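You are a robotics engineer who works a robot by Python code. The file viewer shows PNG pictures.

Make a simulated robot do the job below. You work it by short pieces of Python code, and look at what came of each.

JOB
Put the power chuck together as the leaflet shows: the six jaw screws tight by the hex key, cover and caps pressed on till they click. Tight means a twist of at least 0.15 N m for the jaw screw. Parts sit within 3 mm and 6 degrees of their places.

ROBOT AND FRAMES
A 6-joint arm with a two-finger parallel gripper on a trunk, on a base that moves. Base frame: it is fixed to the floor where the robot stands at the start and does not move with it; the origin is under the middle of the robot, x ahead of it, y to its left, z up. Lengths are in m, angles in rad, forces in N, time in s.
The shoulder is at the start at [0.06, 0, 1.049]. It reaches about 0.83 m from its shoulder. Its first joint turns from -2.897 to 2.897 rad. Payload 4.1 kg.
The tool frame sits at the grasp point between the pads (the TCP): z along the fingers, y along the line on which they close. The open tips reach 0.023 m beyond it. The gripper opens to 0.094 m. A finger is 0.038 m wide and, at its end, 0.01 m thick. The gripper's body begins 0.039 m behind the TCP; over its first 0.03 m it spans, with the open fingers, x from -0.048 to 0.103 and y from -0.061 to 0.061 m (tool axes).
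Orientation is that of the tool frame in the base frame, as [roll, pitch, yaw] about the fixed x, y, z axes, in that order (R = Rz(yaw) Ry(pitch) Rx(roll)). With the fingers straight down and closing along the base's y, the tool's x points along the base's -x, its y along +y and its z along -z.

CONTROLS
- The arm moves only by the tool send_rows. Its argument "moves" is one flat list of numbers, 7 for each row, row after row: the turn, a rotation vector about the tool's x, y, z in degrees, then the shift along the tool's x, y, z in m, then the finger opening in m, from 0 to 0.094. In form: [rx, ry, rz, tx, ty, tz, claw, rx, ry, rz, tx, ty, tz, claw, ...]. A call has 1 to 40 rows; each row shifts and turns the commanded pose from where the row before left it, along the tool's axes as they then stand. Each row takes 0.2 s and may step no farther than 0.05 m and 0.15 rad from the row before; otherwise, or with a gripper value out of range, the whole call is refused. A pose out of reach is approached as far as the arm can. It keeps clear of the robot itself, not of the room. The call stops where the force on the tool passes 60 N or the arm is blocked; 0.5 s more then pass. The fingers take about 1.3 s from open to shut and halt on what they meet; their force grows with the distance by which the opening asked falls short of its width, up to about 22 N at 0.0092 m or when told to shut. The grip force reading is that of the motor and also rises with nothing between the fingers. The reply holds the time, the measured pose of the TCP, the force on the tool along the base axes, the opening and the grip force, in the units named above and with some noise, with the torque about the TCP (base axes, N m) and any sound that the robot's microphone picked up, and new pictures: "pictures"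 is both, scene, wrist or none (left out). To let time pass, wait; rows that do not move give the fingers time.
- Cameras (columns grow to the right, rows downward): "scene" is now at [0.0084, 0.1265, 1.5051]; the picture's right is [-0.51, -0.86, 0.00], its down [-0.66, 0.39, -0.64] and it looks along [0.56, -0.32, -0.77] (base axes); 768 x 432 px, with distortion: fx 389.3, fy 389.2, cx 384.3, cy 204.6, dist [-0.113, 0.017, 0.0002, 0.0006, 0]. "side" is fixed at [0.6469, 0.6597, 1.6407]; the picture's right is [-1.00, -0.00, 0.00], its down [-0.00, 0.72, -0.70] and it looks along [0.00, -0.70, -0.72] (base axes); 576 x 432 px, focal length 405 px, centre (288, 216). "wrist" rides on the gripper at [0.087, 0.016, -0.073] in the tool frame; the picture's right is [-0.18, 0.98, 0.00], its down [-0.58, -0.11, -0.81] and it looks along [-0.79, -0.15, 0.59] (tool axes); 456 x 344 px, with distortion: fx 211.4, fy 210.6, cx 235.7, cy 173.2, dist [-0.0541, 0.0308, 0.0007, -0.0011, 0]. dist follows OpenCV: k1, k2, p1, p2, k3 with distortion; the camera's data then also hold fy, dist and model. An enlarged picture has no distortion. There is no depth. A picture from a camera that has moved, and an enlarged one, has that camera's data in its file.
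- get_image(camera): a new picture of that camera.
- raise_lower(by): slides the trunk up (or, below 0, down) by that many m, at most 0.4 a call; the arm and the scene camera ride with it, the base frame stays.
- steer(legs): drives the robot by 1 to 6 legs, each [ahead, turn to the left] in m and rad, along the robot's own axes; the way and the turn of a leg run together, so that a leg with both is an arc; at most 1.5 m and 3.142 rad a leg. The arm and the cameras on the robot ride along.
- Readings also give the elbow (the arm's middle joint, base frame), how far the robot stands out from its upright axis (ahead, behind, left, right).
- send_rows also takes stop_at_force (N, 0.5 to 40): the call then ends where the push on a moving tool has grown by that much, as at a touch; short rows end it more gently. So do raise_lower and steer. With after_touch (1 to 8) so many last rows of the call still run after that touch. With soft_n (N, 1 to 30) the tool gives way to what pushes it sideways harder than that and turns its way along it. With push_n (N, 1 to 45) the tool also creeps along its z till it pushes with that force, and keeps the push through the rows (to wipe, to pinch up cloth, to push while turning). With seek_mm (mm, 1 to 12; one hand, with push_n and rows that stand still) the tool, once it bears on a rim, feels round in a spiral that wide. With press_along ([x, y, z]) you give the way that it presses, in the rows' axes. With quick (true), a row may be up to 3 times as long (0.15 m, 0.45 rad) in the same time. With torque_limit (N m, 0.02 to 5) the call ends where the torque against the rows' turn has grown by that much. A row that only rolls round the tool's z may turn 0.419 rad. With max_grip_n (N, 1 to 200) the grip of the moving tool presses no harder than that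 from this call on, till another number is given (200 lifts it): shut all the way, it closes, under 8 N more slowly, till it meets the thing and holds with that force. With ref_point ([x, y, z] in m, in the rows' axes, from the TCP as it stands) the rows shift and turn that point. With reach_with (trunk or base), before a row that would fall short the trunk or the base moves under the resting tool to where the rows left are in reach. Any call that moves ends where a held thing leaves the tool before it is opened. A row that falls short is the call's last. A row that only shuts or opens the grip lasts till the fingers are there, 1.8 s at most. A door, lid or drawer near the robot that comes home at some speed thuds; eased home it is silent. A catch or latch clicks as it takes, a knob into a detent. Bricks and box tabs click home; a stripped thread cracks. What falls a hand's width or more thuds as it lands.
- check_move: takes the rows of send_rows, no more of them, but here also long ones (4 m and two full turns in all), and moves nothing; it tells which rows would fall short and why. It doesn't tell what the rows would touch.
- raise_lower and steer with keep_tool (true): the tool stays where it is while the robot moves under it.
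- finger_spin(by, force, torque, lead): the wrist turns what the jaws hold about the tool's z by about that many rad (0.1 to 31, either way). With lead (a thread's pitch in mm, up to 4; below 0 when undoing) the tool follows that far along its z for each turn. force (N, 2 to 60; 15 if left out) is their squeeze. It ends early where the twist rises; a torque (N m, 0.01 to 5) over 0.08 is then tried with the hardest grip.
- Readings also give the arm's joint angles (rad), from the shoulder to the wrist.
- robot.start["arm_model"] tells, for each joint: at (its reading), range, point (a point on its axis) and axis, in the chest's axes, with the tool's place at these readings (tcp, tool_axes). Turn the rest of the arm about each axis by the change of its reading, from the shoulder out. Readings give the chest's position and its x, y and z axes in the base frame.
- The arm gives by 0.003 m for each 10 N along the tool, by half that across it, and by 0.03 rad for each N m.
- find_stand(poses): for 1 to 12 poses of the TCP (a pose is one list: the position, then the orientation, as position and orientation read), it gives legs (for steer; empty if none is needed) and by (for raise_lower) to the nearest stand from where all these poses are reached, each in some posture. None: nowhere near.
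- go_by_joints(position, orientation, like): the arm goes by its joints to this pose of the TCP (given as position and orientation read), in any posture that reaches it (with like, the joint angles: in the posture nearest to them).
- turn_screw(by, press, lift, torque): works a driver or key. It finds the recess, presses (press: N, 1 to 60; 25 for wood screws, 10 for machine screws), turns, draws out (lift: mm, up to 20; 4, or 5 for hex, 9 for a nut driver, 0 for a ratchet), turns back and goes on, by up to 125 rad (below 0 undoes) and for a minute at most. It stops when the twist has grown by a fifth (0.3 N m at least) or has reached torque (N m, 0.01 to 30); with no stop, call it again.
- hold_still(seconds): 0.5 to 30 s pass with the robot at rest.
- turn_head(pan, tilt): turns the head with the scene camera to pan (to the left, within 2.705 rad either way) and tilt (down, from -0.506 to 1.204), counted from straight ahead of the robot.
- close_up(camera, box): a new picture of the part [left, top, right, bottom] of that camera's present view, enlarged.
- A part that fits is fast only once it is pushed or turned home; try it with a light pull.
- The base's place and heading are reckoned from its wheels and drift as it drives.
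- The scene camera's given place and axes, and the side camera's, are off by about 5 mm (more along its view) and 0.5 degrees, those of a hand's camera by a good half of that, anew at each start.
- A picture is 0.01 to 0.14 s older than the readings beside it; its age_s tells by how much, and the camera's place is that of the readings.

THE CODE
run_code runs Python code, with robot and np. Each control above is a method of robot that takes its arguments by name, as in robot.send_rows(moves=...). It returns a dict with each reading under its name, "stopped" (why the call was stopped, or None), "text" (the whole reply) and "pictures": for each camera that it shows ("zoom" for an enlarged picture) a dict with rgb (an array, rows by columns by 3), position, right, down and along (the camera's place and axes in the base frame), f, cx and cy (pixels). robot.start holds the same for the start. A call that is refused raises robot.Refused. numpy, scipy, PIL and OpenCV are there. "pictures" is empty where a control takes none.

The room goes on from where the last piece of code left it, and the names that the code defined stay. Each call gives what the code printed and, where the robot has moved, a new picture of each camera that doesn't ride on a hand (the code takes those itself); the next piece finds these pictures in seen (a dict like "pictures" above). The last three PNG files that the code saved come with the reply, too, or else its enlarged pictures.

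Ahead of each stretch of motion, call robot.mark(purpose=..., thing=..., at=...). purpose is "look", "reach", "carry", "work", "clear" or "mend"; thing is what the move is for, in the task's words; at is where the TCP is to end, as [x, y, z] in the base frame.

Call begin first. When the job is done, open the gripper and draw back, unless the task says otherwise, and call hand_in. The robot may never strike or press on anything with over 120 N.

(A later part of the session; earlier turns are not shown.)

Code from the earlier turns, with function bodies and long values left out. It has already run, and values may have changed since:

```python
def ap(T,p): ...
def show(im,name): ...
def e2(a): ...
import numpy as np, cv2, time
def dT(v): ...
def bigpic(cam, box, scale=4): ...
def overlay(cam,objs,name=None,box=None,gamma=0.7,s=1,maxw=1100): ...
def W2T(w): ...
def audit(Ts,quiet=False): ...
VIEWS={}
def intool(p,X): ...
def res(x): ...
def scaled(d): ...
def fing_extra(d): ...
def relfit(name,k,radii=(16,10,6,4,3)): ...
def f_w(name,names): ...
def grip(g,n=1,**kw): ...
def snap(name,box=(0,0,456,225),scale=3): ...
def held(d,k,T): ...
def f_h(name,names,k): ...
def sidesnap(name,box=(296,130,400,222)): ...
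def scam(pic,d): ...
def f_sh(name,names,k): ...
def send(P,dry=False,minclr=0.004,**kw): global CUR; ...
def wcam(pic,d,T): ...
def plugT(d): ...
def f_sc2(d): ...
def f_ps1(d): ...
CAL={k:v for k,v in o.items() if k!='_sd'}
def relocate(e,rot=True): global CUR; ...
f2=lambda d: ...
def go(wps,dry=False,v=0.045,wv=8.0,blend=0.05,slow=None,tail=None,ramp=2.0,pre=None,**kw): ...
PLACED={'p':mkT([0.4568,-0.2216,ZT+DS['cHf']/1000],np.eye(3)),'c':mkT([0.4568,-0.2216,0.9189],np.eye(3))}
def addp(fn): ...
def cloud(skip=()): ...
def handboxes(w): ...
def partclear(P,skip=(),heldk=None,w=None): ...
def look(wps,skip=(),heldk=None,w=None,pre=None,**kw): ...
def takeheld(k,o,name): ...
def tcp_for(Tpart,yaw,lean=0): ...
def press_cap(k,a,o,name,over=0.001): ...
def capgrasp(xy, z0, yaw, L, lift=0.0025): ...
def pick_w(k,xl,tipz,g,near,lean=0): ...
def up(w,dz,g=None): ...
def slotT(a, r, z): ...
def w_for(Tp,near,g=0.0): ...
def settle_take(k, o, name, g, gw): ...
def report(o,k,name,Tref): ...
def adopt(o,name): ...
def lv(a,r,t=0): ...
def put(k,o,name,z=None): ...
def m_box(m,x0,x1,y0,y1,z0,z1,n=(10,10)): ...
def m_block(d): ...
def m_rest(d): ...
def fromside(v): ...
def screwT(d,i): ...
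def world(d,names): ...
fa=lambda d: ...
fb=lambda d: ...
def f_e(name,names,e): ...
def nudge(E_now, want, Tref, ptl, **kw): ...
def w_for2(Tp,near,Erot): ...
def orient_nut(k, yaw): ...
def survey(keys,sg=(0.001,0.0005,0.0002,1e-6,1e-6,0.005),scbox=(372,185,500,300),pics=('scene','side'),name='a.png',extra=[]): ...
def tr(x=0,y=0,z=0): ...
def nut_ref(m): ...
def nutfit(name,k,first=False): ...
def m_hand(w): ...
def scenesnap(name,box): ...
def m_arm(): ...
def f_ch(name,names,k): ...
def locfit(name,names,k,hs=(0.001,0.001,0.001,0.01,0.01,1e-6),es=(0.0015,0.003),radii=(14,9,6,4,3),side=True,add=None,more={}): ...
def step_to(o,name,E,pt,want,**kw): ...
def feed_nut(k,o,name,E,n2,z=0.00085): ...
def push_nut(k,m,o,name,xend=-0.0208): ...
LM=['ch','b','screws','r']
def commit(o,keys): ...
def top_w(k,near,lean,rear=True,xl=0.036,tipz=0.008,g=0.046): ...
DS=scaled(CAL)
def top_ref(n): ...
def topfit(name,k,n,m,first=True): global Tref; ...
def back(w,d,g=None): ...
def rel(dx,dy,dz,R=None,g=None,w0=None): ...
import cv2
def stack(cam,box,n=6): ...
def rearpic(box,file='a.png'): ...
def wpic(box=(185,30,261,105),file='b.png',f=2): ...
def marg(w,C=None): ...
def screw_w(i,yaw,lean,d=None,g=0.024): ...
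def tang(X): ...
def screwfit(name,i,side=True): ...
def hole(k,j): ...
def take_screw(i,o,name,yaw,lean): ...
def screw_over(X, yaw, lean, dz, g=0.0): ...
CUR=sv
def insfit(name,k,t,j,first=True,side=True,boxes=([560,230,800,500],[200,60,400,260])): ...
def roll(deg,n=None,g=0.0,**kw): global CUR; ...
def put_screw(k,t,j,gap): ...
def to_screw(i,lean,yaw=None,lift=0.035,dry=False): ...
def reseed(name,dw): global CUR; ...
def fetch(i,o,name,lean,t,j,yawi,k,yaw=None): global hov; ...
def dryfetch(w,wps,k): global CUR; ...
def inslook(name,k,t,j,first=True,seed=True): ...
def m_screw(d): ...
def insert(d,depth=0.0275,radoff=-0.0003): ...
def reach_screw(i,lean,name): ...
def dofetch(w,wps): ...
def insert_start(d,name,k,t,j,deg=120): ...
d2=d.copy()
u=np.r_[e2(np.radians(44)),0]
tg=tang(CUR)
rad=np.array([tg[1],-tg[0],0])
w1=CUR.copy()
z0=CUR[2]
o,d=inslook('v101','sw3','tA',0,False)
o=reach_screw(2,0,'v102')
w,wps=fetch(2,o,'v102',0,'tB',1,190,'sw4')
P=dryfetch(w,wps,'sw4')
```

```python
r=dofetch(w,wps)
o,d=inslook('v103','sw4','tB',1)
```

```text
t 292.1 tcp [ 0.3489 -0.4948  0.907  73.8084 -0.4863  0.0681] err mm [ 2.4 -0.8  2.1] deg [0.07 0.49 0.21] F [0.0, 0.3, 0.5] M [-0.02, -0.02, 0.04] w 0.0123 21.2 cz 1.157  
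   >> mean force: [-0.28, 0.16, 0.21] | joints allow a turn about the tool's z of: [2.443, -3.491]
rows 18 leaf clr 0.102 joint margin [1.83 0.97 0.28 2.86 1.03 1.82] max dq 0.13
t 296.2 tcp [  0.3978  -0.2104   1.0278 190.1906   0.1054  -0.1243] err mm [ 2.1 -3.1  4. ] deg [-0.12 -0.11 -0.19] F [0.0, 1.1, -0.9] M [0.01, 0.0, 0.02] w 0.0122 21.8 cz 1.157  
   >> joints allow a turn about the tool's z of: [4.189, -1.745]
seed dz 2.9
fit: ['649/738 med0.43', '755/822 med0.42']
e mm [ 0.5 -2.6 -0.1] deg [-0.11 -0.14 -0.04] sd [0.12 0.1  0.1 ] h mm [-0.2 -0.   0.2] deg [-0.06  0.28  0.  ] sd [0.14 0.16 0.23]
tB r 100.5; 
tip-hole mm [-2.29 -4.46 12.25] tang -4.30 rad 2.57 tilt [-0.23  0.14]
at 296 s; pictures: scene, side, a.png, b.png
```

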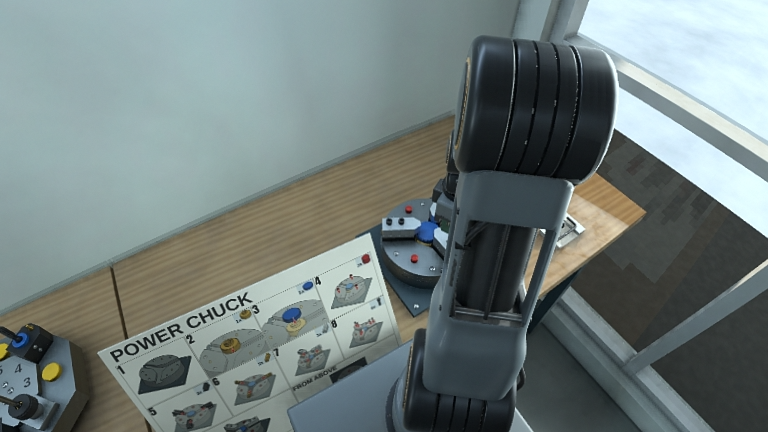

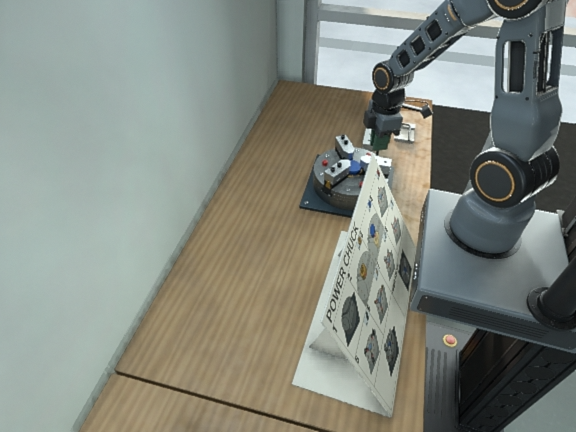

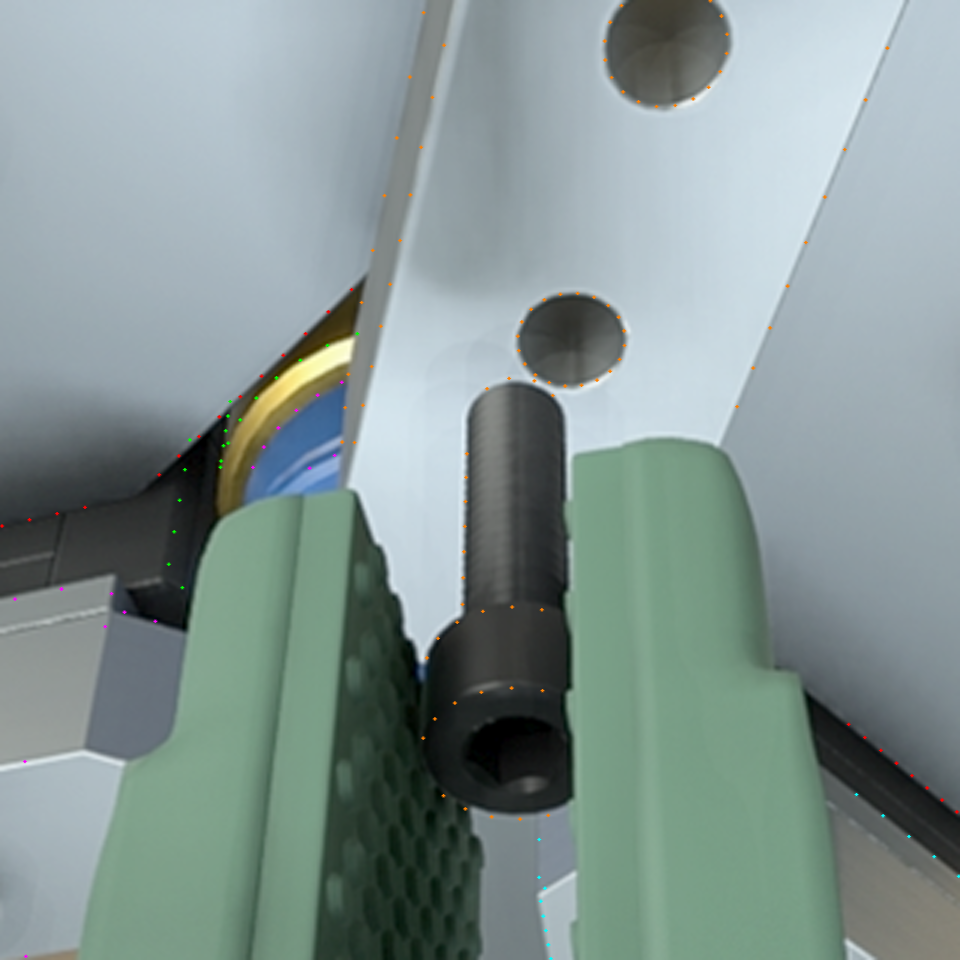

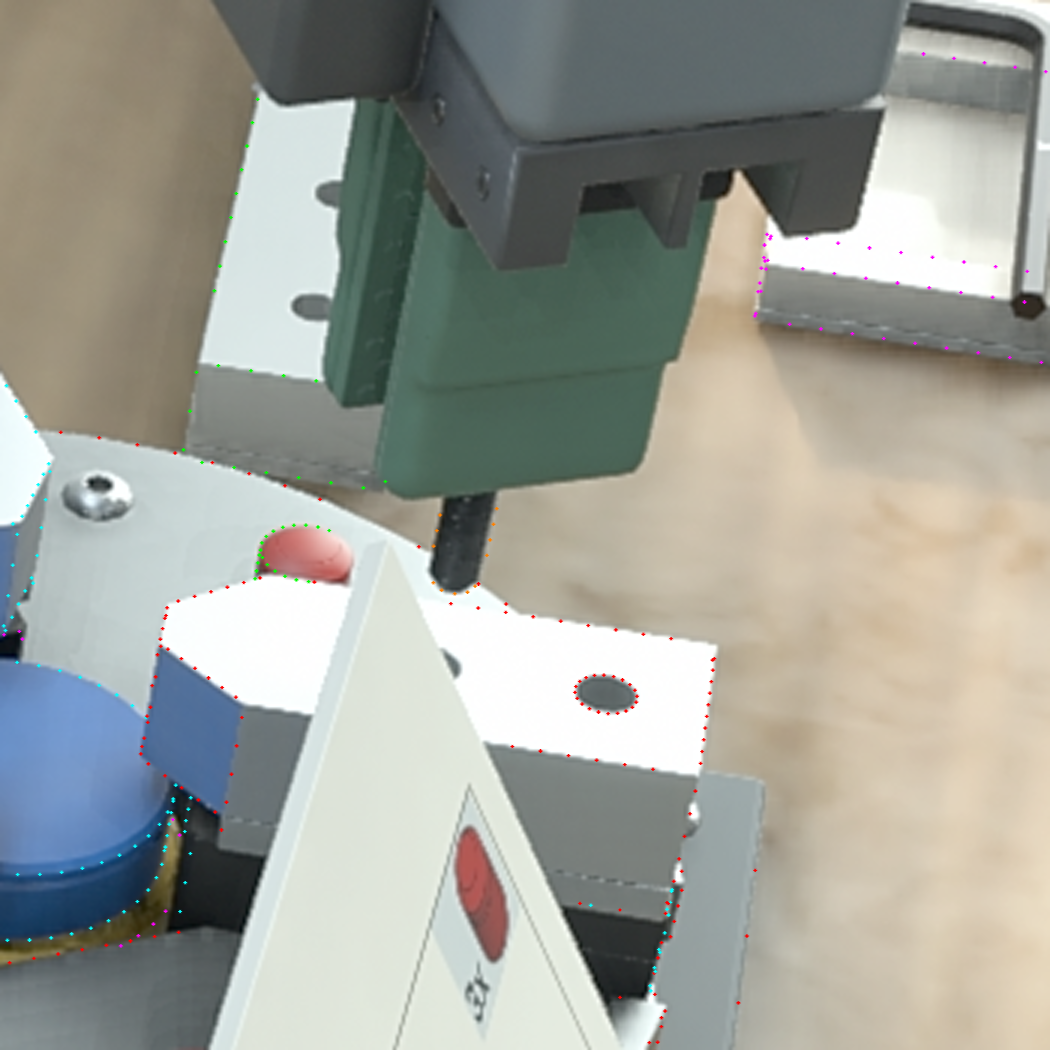

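```python
d2=d.copy(); d2[:2]-=0.0003*e2(np.radians(164))
r=insert(d2,radoff=0.0)
o,d=inslook('v104','sw4','tB',1,False)
if -27<d[2]*1000<-24.3:
    relocate(o['ev104'],rot=False)
    robot.mark(purpose='work',thing='jaw screw',at=list(CUR[:3]))
    r=roll(120,push_n=3,torque_limit=0.12)
    o,d=inslook('v105','sw4','tB',1,False)
```

```text
rows 10 leaf clr 0.097 joint margin [2.18 1.7  0.26 2.86 1.39 1.82] max dq 0.02
t 299.0 tcp [  0.398   -0.2046   0.9905 190.2072   0.0172  -0.1072] err mm [ 0.3 -1.9  1.4] deg [-0.11 -0.02 -0.21] F [0.0, 0.8, 0.2] M [0.04, -0.02, 0.02] w 0.0122 21.9 cz 1.157 STOP: stopped in row 10: the force on the tool changed by as much as was asked; the commanded pose now lies on the row's line, as far along as the tool got
   >> joints allow a turn about the tool's z of: [4.189, -1.745] | stopped in row 10: the force on the tool changed by as much as was asked; the commanded pose now lies on the row's line, as far along as the tool got
   CUR [  0.3977  -0.2027   0.9891 190.       0.       0.       0.    ]
stopped in row 10: the force on the tool changed by as much as was asked; the commanded pose now lies on the row's line, as far along as the tool got depth -25.350474675462586
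seed dz 0.4
fit: ['531/647 med0.55', '686/750 med0.42']
e mm [ 0.9 -2.4 -0.1] deg [-0.09 -0.07  0.06] sd [0.08 0.07 0.08] h mm [-0.2  0.1  0. ] deg [-0.07  0.29  0.  ] sd [0.18 0.17 0.21]
tB r 100.6; 
tip-hole mm [ -0.77   0.35 -25.62] tang -0.46 rad -0.71 tilt [-0.17  0.17]
t 300.6 tcp [ 0.3986 -0.2051  0.9907 70.0071 -0.1201  0.1318] err mm [1.4 0.2 2.2] deg [ 0.13  0.12 -0.01] F [-2.5, -1.5, 2.7] M [-0.06, 0.05, -0.01] w 0.0122 22.4 cz 1.157  
   >> joints allow a turn about the tool's z of: [2.094, -3.84]
rolled 120.4 dz -0.7
seed dz 0.3
fit: ['490/581 med0.56', '704/772 med0.43']
e mm [ 0.8  0.9 -0.4] deg [-0.01  0.04  0.02] sd [0.07 0.06 0.09] h mm [-0.2  0.1 -0. ] deg [-0.04  0.29  0.  ] sd [0.17 0.17 0.19]
tB r 100.5; 
tip-hole mm [ -0.25   0.72 -25.93] tang 0.18 rad -0.74 tilt [ 0.26 -0.09]
at 301 s; pictures: scene, side, a.png, b.png
```

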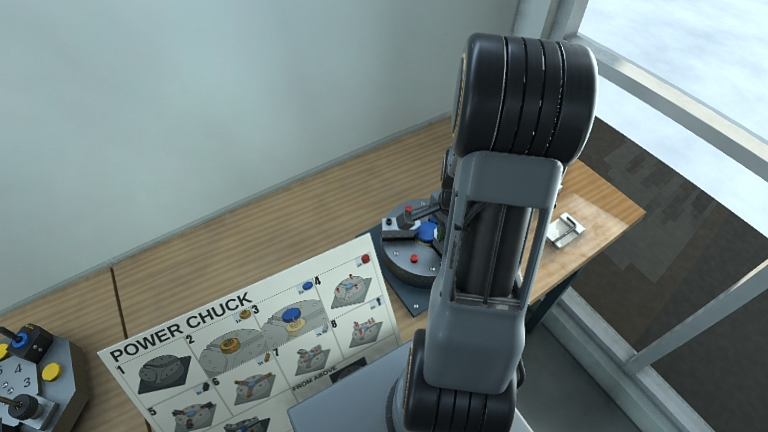

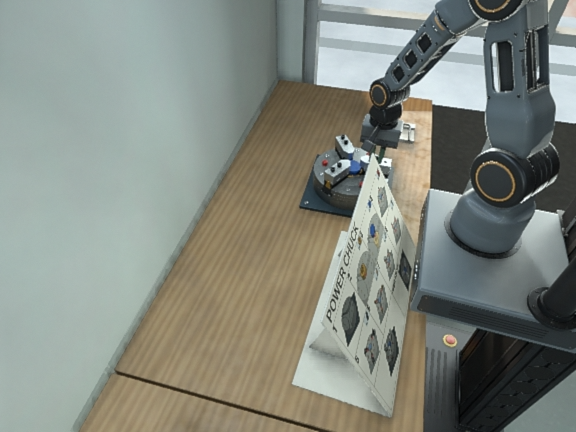

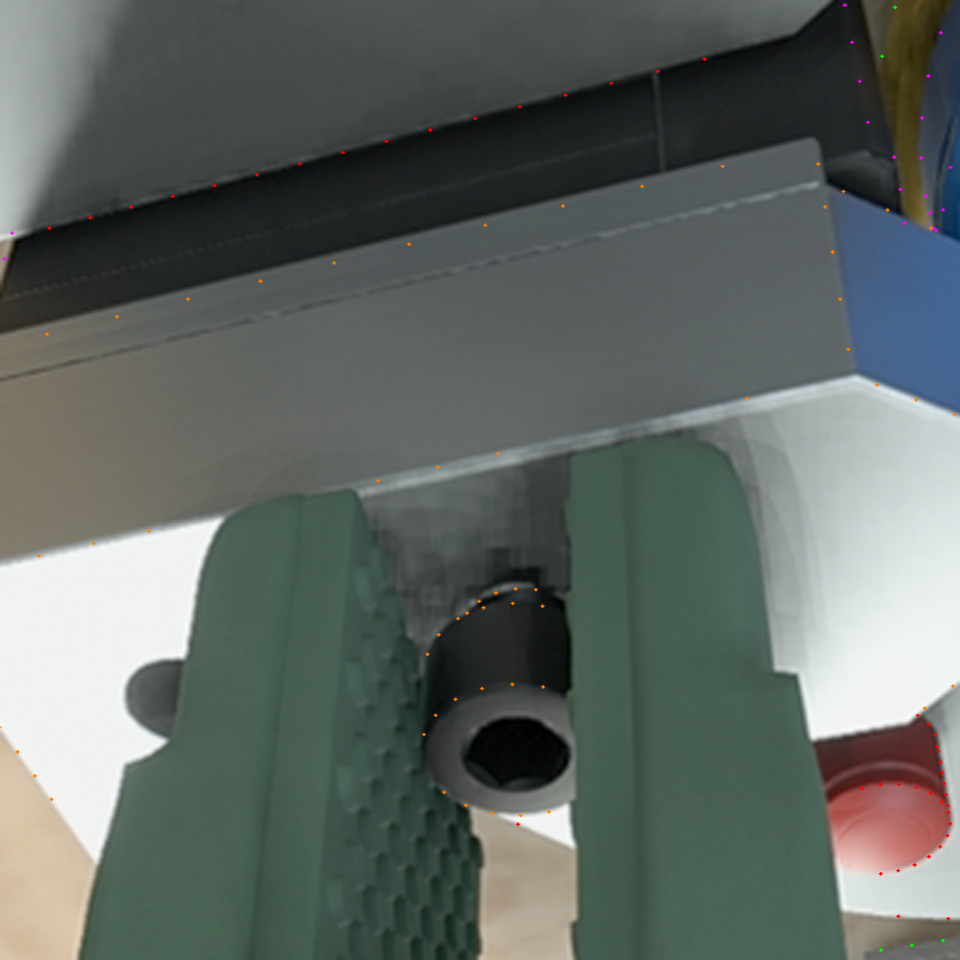

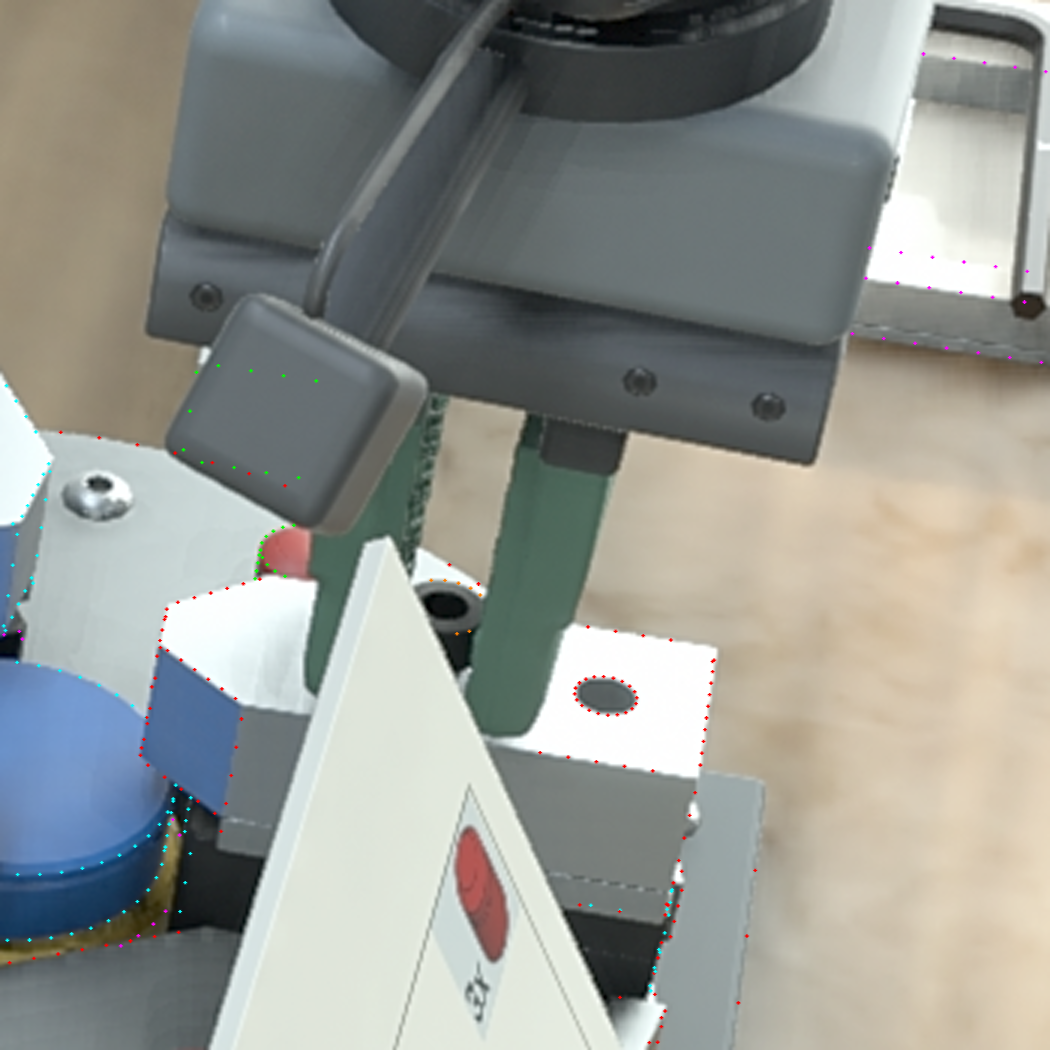

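```python
put_screw('sw4','tB',1,0.004); PLACED['sw4'][:2,3]+=[-0.0003,0.0005]; relocate(o['ev105'],rot=False)
g,wps,P=to_screw(3,0); print(P.round(3))
assert partclear(P,('sw4',))[0][0]>0.003
o=reach_screw(3,0,'v106')
w,wps=fetch(3,o,'v106',0,'tB',0,164,'sw5'); P=dryfetch(w,wps,'sw5'); print(P.round(3))
```

```text
rows 11 leaf clr 0.069 joint margin [1.81 0.85 0.27 2.86 0.95 2.08] max dq 0.25
parts ((0.0075, 's3', 4, 10), 0.349)
[[ 0.398 -0.205  1.    70.     0.     0.     0.021]
 [ 0.395 -0.223  1.021 70.23   0.     0.     0.022]
 [ 0.387 -0.266  1.02  70.762  0.     0.     0.022]
 [ 0.379 -0.309  1.017 71.295  0.     0.     0.023]
 [ 0.371 -0.352  1.014 71.826  0.     0.     0.023]
 [ 0.363 -0.394  1.004 72.345  0.     0.     0.023]
 [ 0.356 -0.434  0.989 72.847  0.     0.     0.023]
 [ 0.348 -0.475  0.974 73.348  0.     0.     0.024]
 [ 0.341 -0.514  0.957 73.837  0.     0.     0.024]
 [ 0.339 -0.528  0.93  74.016  0.     0.     0.024]
 [ 0.339 -0.528  0.919 74.016  0.     0.     0.024]]
rows 11 leaf clr 0.069 joint margin [1.81 0.85 0.27 2.86 0.95 2.08] max dq 0.25
parts ((0.0075, 's3', 4, 10), 0.349)
rows 12 leaf clr 0.069 joint margin [1.81 0.85 0.26 2.86 0.95 2.08] max dq 0.25
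t 303.8 tcp [ 0.3391 -0.5298  0.9161 73.961  -0.4394  0.0122] err mm [ 0.6 -1.4 -2.7] deg [0.01 0.44 0.06] F [0.9, 0.0, 0.0] M [-0.01, -0.06, -0.02] w 0.0236 0.0 cz 1.157  
   >> joints allow a turn about the tool's z of: [2.443, -3.491]
seed dz -2.8
fit: ['166/180 med0.35', '372/395 med0.34']
e mm [-1.4 -0.8  0.1] deg [-0.13  0.32  0.03] sd [0.22 0.1  0.24] 
screw off [-0.08  0.12]
corr [ -0.9   0.9 -11. ]
rows 15 leaf clr 0.118 joint margin [1.81 0.85 0.21 2.86 0.93 2.22] max dq 0.19
parts ((0.0232, 'b', 2, 0), 0.35)
tip clr [0.009 0.015 0.02  0.025]
[[  0.337  -0.529   0.916  74.016   0.      0.      0.   ]
 [  0.337  -0.529   0.948  74.016   0.      0.      0.   ]
 [  0.338  -0.51    0.983  79.101   0.      0.      0.   ]
 [  0.341  -0.481   0.999  87.044   0.      0.      0.   ]
 [  0.344  -0.452   1.013  94.986   0.      0.      0.   ]
 [  0.347  -0.423   1.026 102.929   0.      0.      0.   ]
 [  0.35   -0.394   1.033 110.871   0.      0.      0.   ]
 [  0.353  -0.365   1.035 118.813   0.      0.      0.   ]
 [  0.357  -0.336   1.037 126.756   0.      0.      0.   ]
 [  0.36   -0.307   1.039 134.698   0.      0.      0.   ]
 [  0.363  -0.278   1.041 142.641   0.      0.      0.   ]
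 [  0.366  -0.249   1.043 150.583   0.      0.      0.   ]
 [  0.369  -0.22    1.044 158.526   0.      0.      0.   ]
 [  0.371  -0.2     1.035 164.      0.      0.      0.   ]
 [  0.371  -0.2     1.024 164.      0.      0.      0.   ]]
at 304 s; pictures: scene, side, a.png
```

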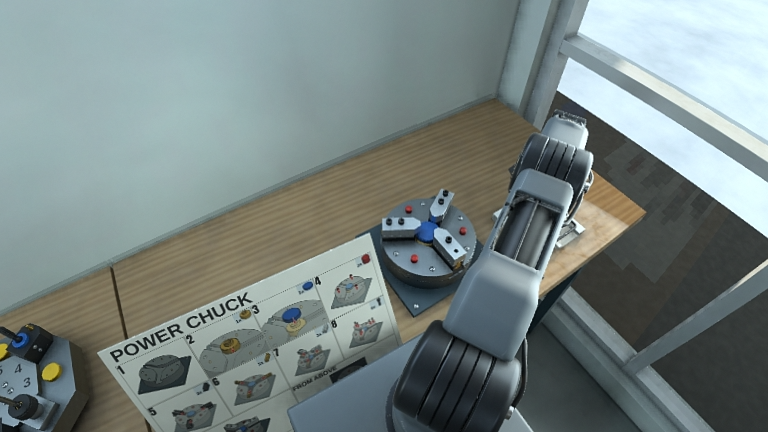

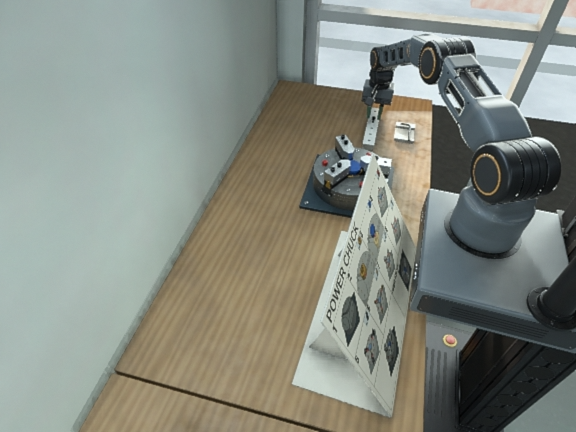

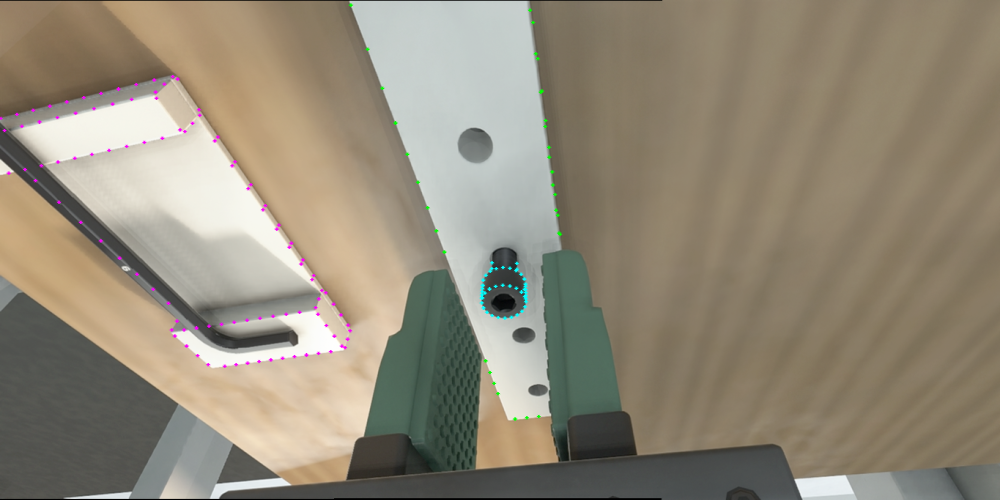

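```python
E106=o['ev106'].copy()
KP=bigpic('wrist',[0,20,170,180],6); VIEWS['k106']=(KP,VIEWS['v106'][1],VIEWS['v106'][2])
show(np.clip(255*(KP['rgb']/255.)**0.7,0,255).astype(np.uint8),'a.png')
wpic((186,40,250,100),'b.png',1.6)
p=stack('side',(388,116,424,146)); show(cv2.resize(p['rgb'],None,fx=1.8,fy=1.8,interpolation=cv2.INTER_CUBIC),'c.png')
```

```text
at 304 s; pictures: a.png, b.png, c.png
```

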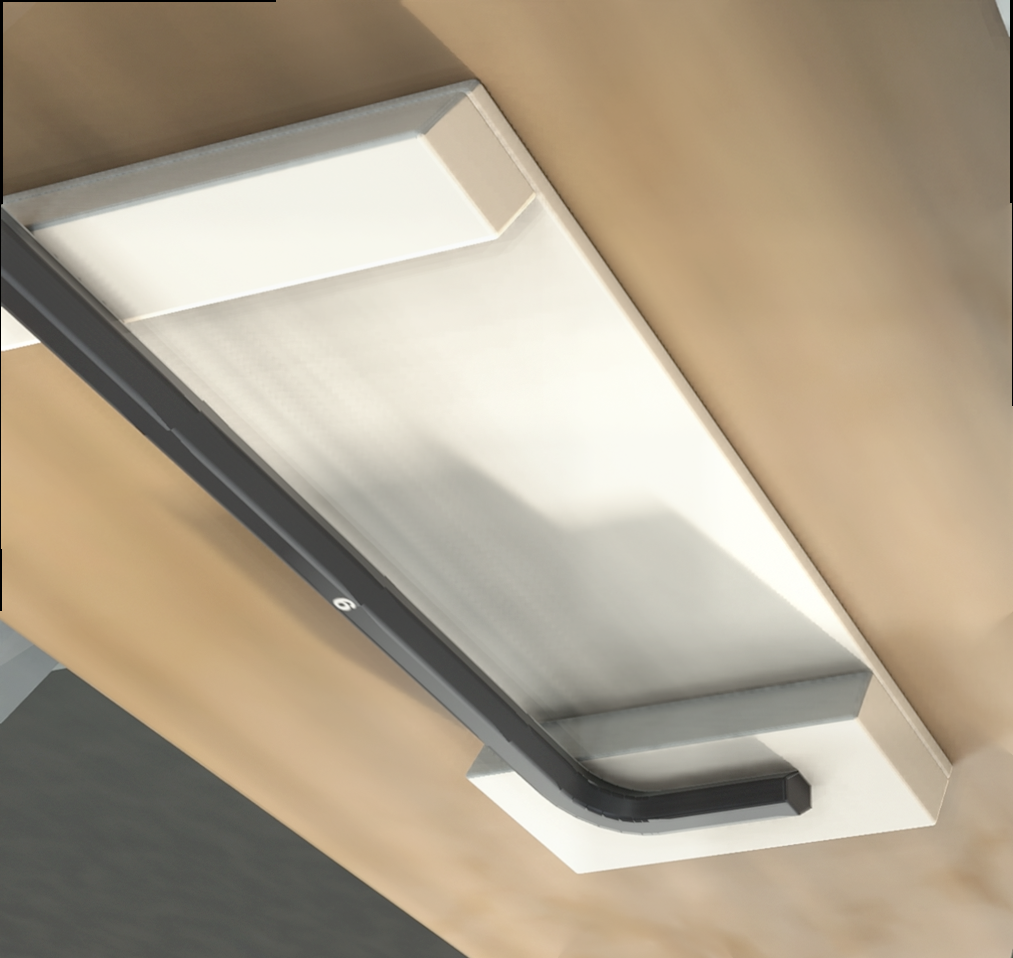

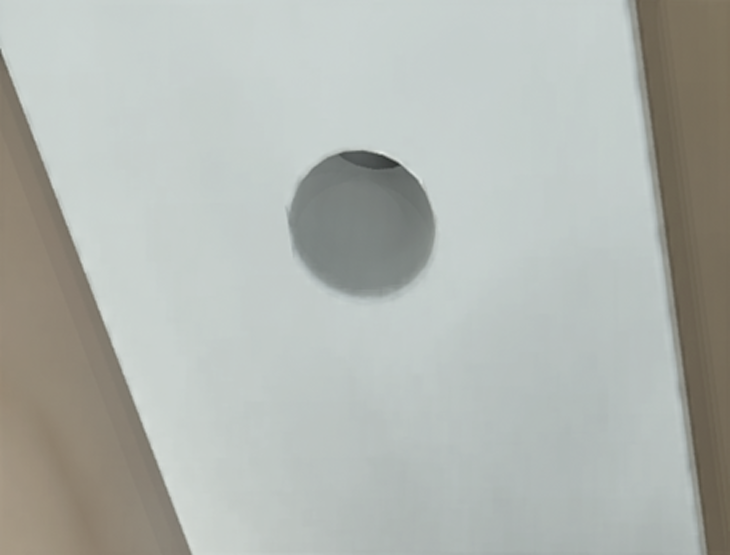

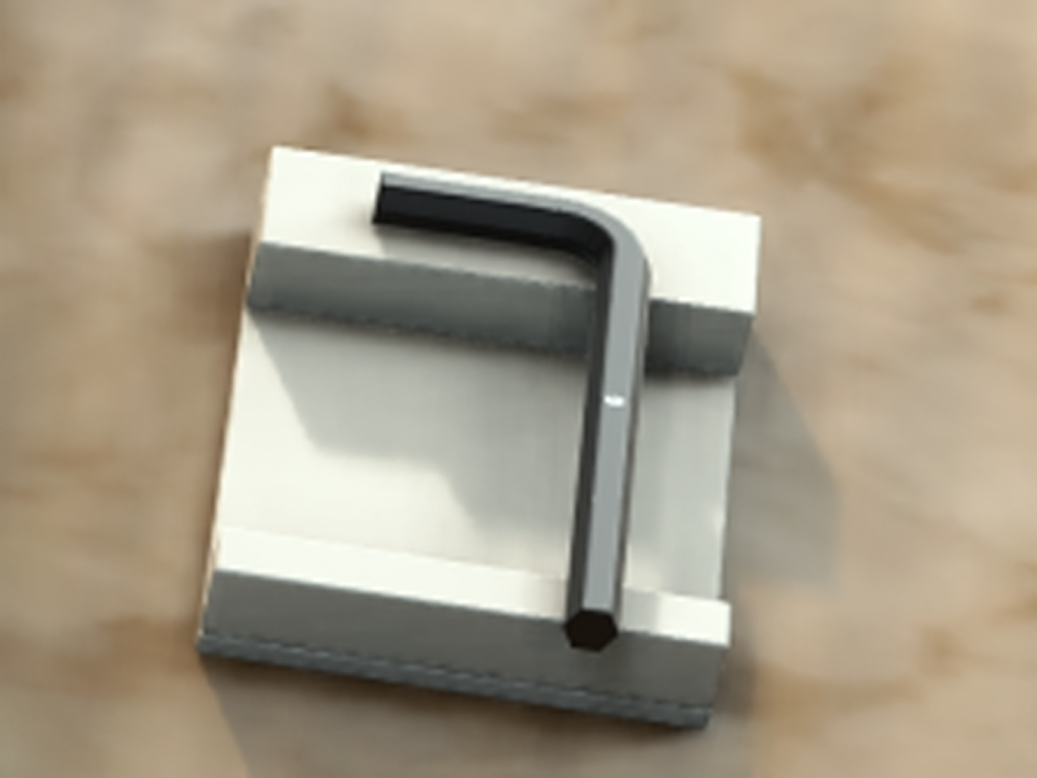

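```python
r=dofetch(w,wps)
o,d=inslook('v107','sw5','tB',0)
oo,vs=locfit('v107',LM,'sw5',hs=(0.0002,0.0002,0.0002,0.002,0.002,1e-6),es=(0.002,0.004),more={'qsw4':[0.001,0.001,0.001,0.01,0.01,1e-6]})
print('sw4 vs hole',((ap(PLACED['sw4']@dT(oo['qsw4']),[0,0,0])-hole('tB',1))*1000).round(2))
```

```text
t 305.1 tcp [ 0.338  -0.5302  0.9066 73.9759 -0.4892 -0.0444] err mm [ 1.5 -1.6  1.8] deg [-0.04  0.49  0.04] F [-0.7, -0.3, 1.6] M [-0.01, 0.01, -0.04] w 0.0124 22.2 cz 1.157  
   >> mean force: [-0.09, -0.11, -0.19] | joints allow a turn about the tool's z of: [2.443, -3.491]
rows 15 leaf clr 0.118 joint margin [1.81 0.85 0.21 2.86 0.93 2.22] max dq 0.19
t 308.5 tcp [  0.3736  -0.1987   1.0271 163.977   -0.1731  -0.1822] err mm [2.9 1.  3.3] deg [-0.18  0.17  0.02] F [-0.5, 0.0, -0.2] M [0.0, -0.02, 0.0] w 0.0123 22.3 cz 1.157  
   >> joints allow a turn about the tool's z of: [3.665, -2.094]
seed dz 2.3
fit: ['692/772 med0.40', '778/847 med0.40']
e mm [0.1 1.3 0.2] deg [-0.19  0.28  0.07] sd [0.12 0.1  0.11] h mm [-0.2 -0.1 -0.4] deg [-0.11  0.07  0.  ] sd [0.14 0.16 0.25]
tB r 100.6; 
tip-hole mm [-2.58 -0.44 10.68] tang -2.46 rad -0.87 tilt [ 0.13 -0.16]
fit: ['694/772 med0.40', '778/846 med0.39']
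e mm [0.1 1.3 0.2] deg [-0.19  0.28  0.08] sd [0.1  0.08 0.1 ] h mm [-0.3 -0.1 -0.4] deg [-0.13  0.07  0.  ] sd [0.11 0.14 0.16]
sw4 vs hole [-0.15  0.29  3.93]
at 308 s; pictures: scene, side, a.png, b.png
```

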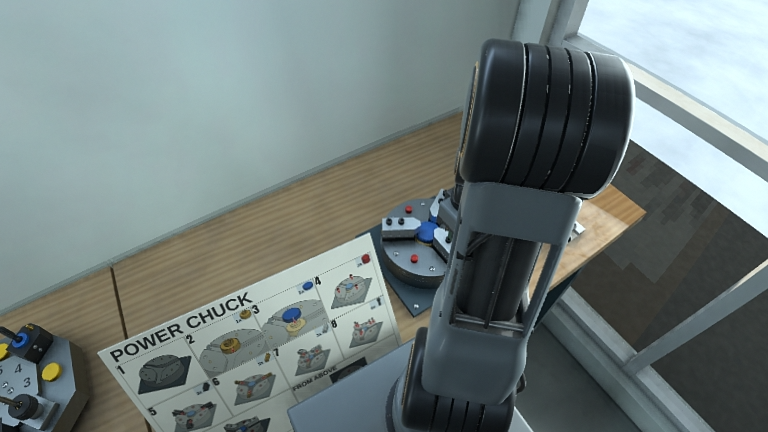

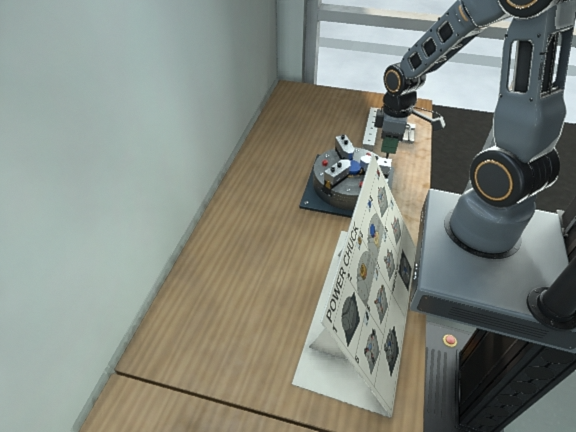

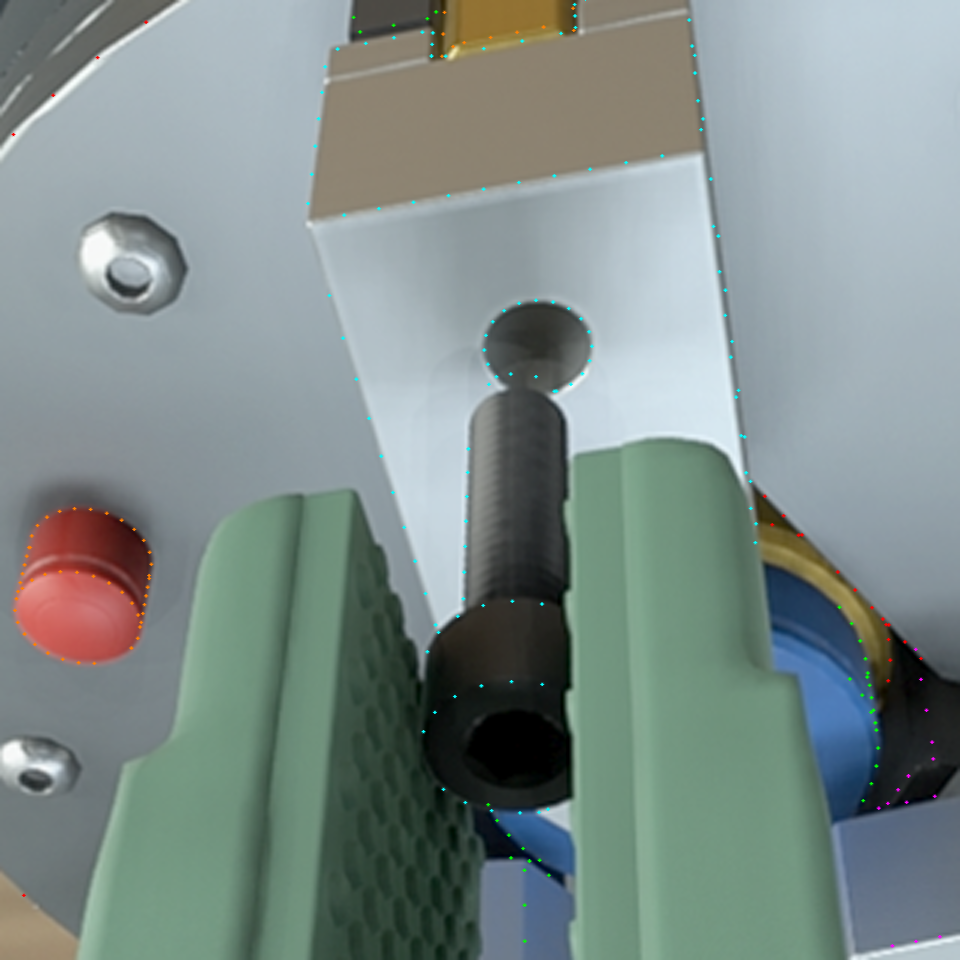

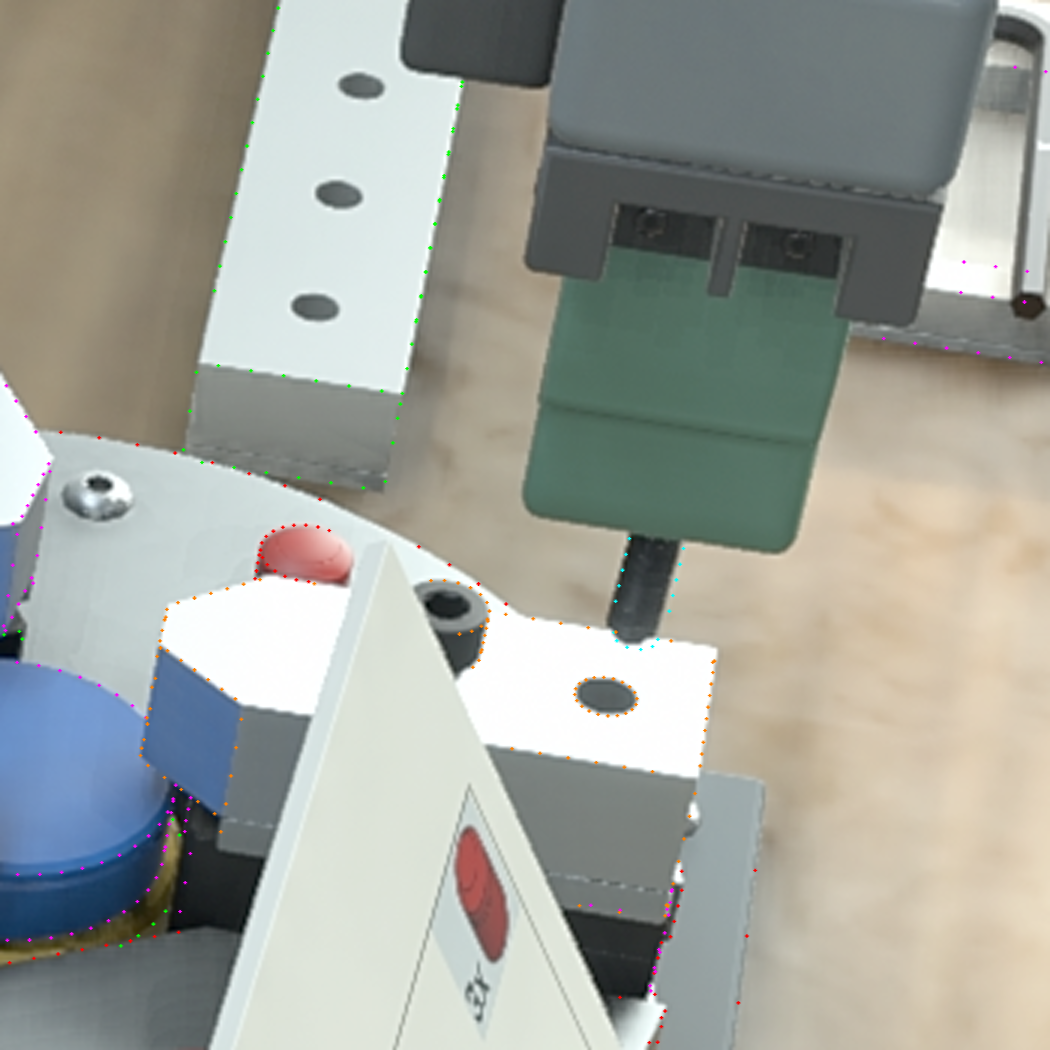

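```python
def insfit(name,k,t,j,first=True,side=True,boxes=([560,230,800,500],[200,60,400,260])):
    o,vs=locfit(name,LM,k,hs=(0.0003,0.0008,0.0008,0.025,0.007,1e-6) if first else (0.0002,0.0003,0.0003,0.007,0.005,1e-6),radii=(24,14,9,6,4,3),es=(0.002,0.004),side=side,more={'q'+t:[0.0004,0.0003,0.0002,0.002,0.002,0.003]})
    ims=[overlay(*v[1](o),box=b,s=3) for v,b in zip(vs,boxes)]
    commit(o,[t]); Th=held(o,k,W2T(CUR)@dT(o['e'+name]))[1]; tip=ap(Th,[0,0,-DS['sL']/1000]); d=tip-hole(t,j)
    tg=tang(tip); rad=np.array([tg[1],-tg[0],0])
    print('tip-hole mm',(d*1000).round(2),'tang %.2f rad %.2f'%(d@tg*1000,d@rad*1000),'tilt',np.degrees(Th[:2,2]).round(2))
    return o,ims,d
o,ims,d=insfit('v107','sw5','tB',0,True,boxes=([520,200,840,520],[230,120,480,370])); CAL['h']=o['h']
show(ims[0],'a.png'); show(ims[1],'b.png')
```

```text
fit: ['696/773 med0.40', '784/847 med0.39']
e mm [0.2 1.4 0.2] deg [-0.18  0.26  0.08] sd [0.12 0.1  0.11] h mm [-0.3 -0.1 -0.2] deg [-1.39  0.18 -0.  ] sd [0.13 0.29 0.34]
tB r 100.6; 
tip-hole mm [-1.97 -0.77 10.86] tang -2.10 rad -0.28 tilt [-1.09  0.31]
at 308 s; pictures: a.png, b.png
```

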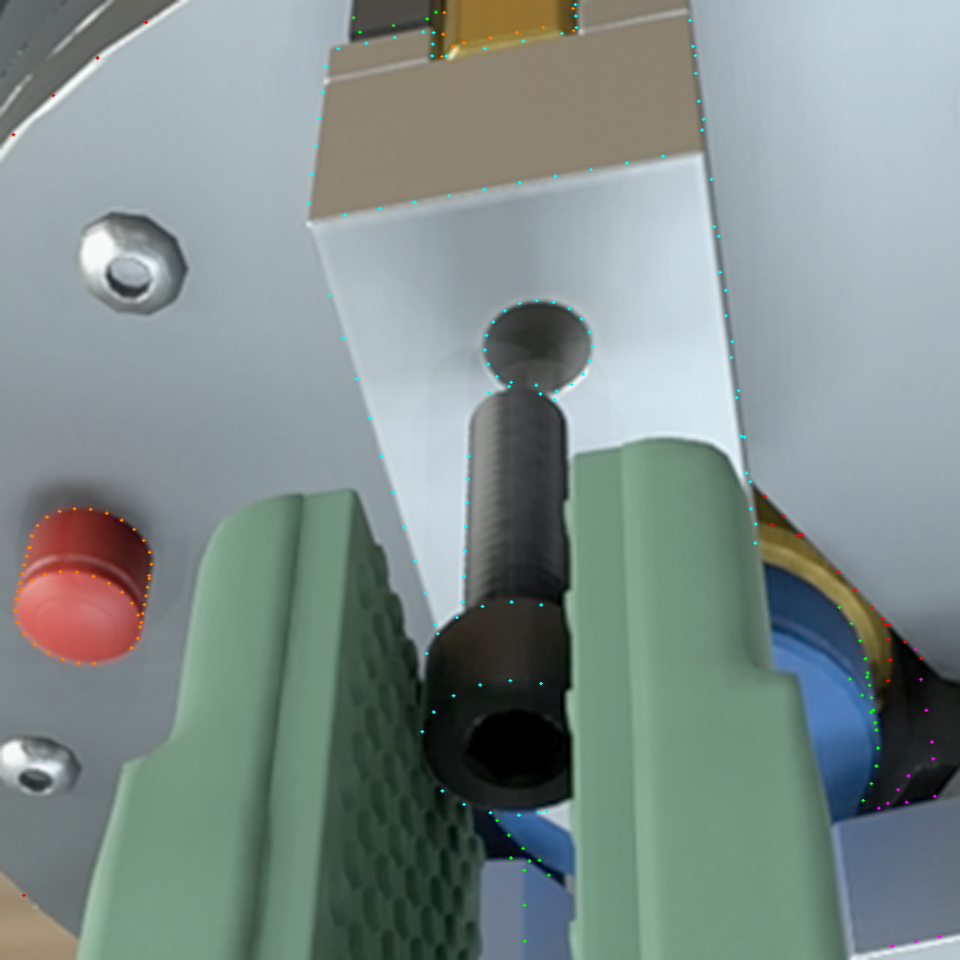

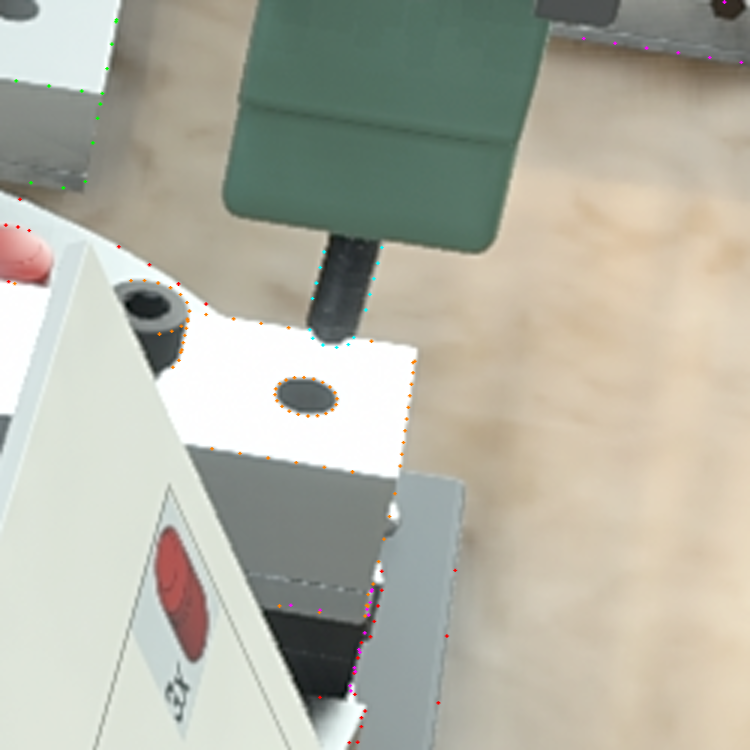

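```python
r=insert(d,radoff=0.0001)
o,d=inslook('v108','sw5','tB',0,False)
```

```text
rows 10 leaf clr 0.116 joint margin [2.12 1.65 0.2  2.86 1.41 2.22] max dq 0.02
t 311.1 tcp [  0.3747  -0.1984   0.9911 164.0183  -0.2121  -0.2616] err mm [2.  0.6 1.3] deg [-0.26  0.21 -0.02] F [-0.3, 0.5, 1.2] M [-0.02, 0.05, -0.02] w 0.0123 22.0 cz 1.157 STOP: stopped in row 10: the force on the tool changed by as much as was asked; the commanded pose now lies on the row's line, as far along as the tool got
   >> joints allow a turn about the tool's z of: [3.665, -2.094] | stopped in row 10: the force on the tool changed by as much as was asked; the commanded pose now lies on the row's line, as far along as the tool got
   CUR [  0.3726  -0.1991   0.9898 164.       0.       0.       0.    ]
stopped in row 10: the force on the tool changed by as much as was asked; the commanded pose now lies on the row's line, as far along as the tool got depth -25.435961639077796
seed dz 0.4
fit: ['478/569 med0.44', '699/770 med0.41']
e mm [-0.2  0.7  0.3] deg [-0.13  0.28  0.18] sd [0.09 0.08 0.1 ] h mm [-0.3  0.  -0.3] deg [-1.39  0.18 -0.  ] sd [0.15 0.22 0.23]
tB r 100.5; 
tip-hole mm [ -0.01  -0.83 -25.64] tang -0.41 rad 0.71 tilt [-1.05  0.36]
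at 311 s; pictures: scene, side, a.png, b.png
```

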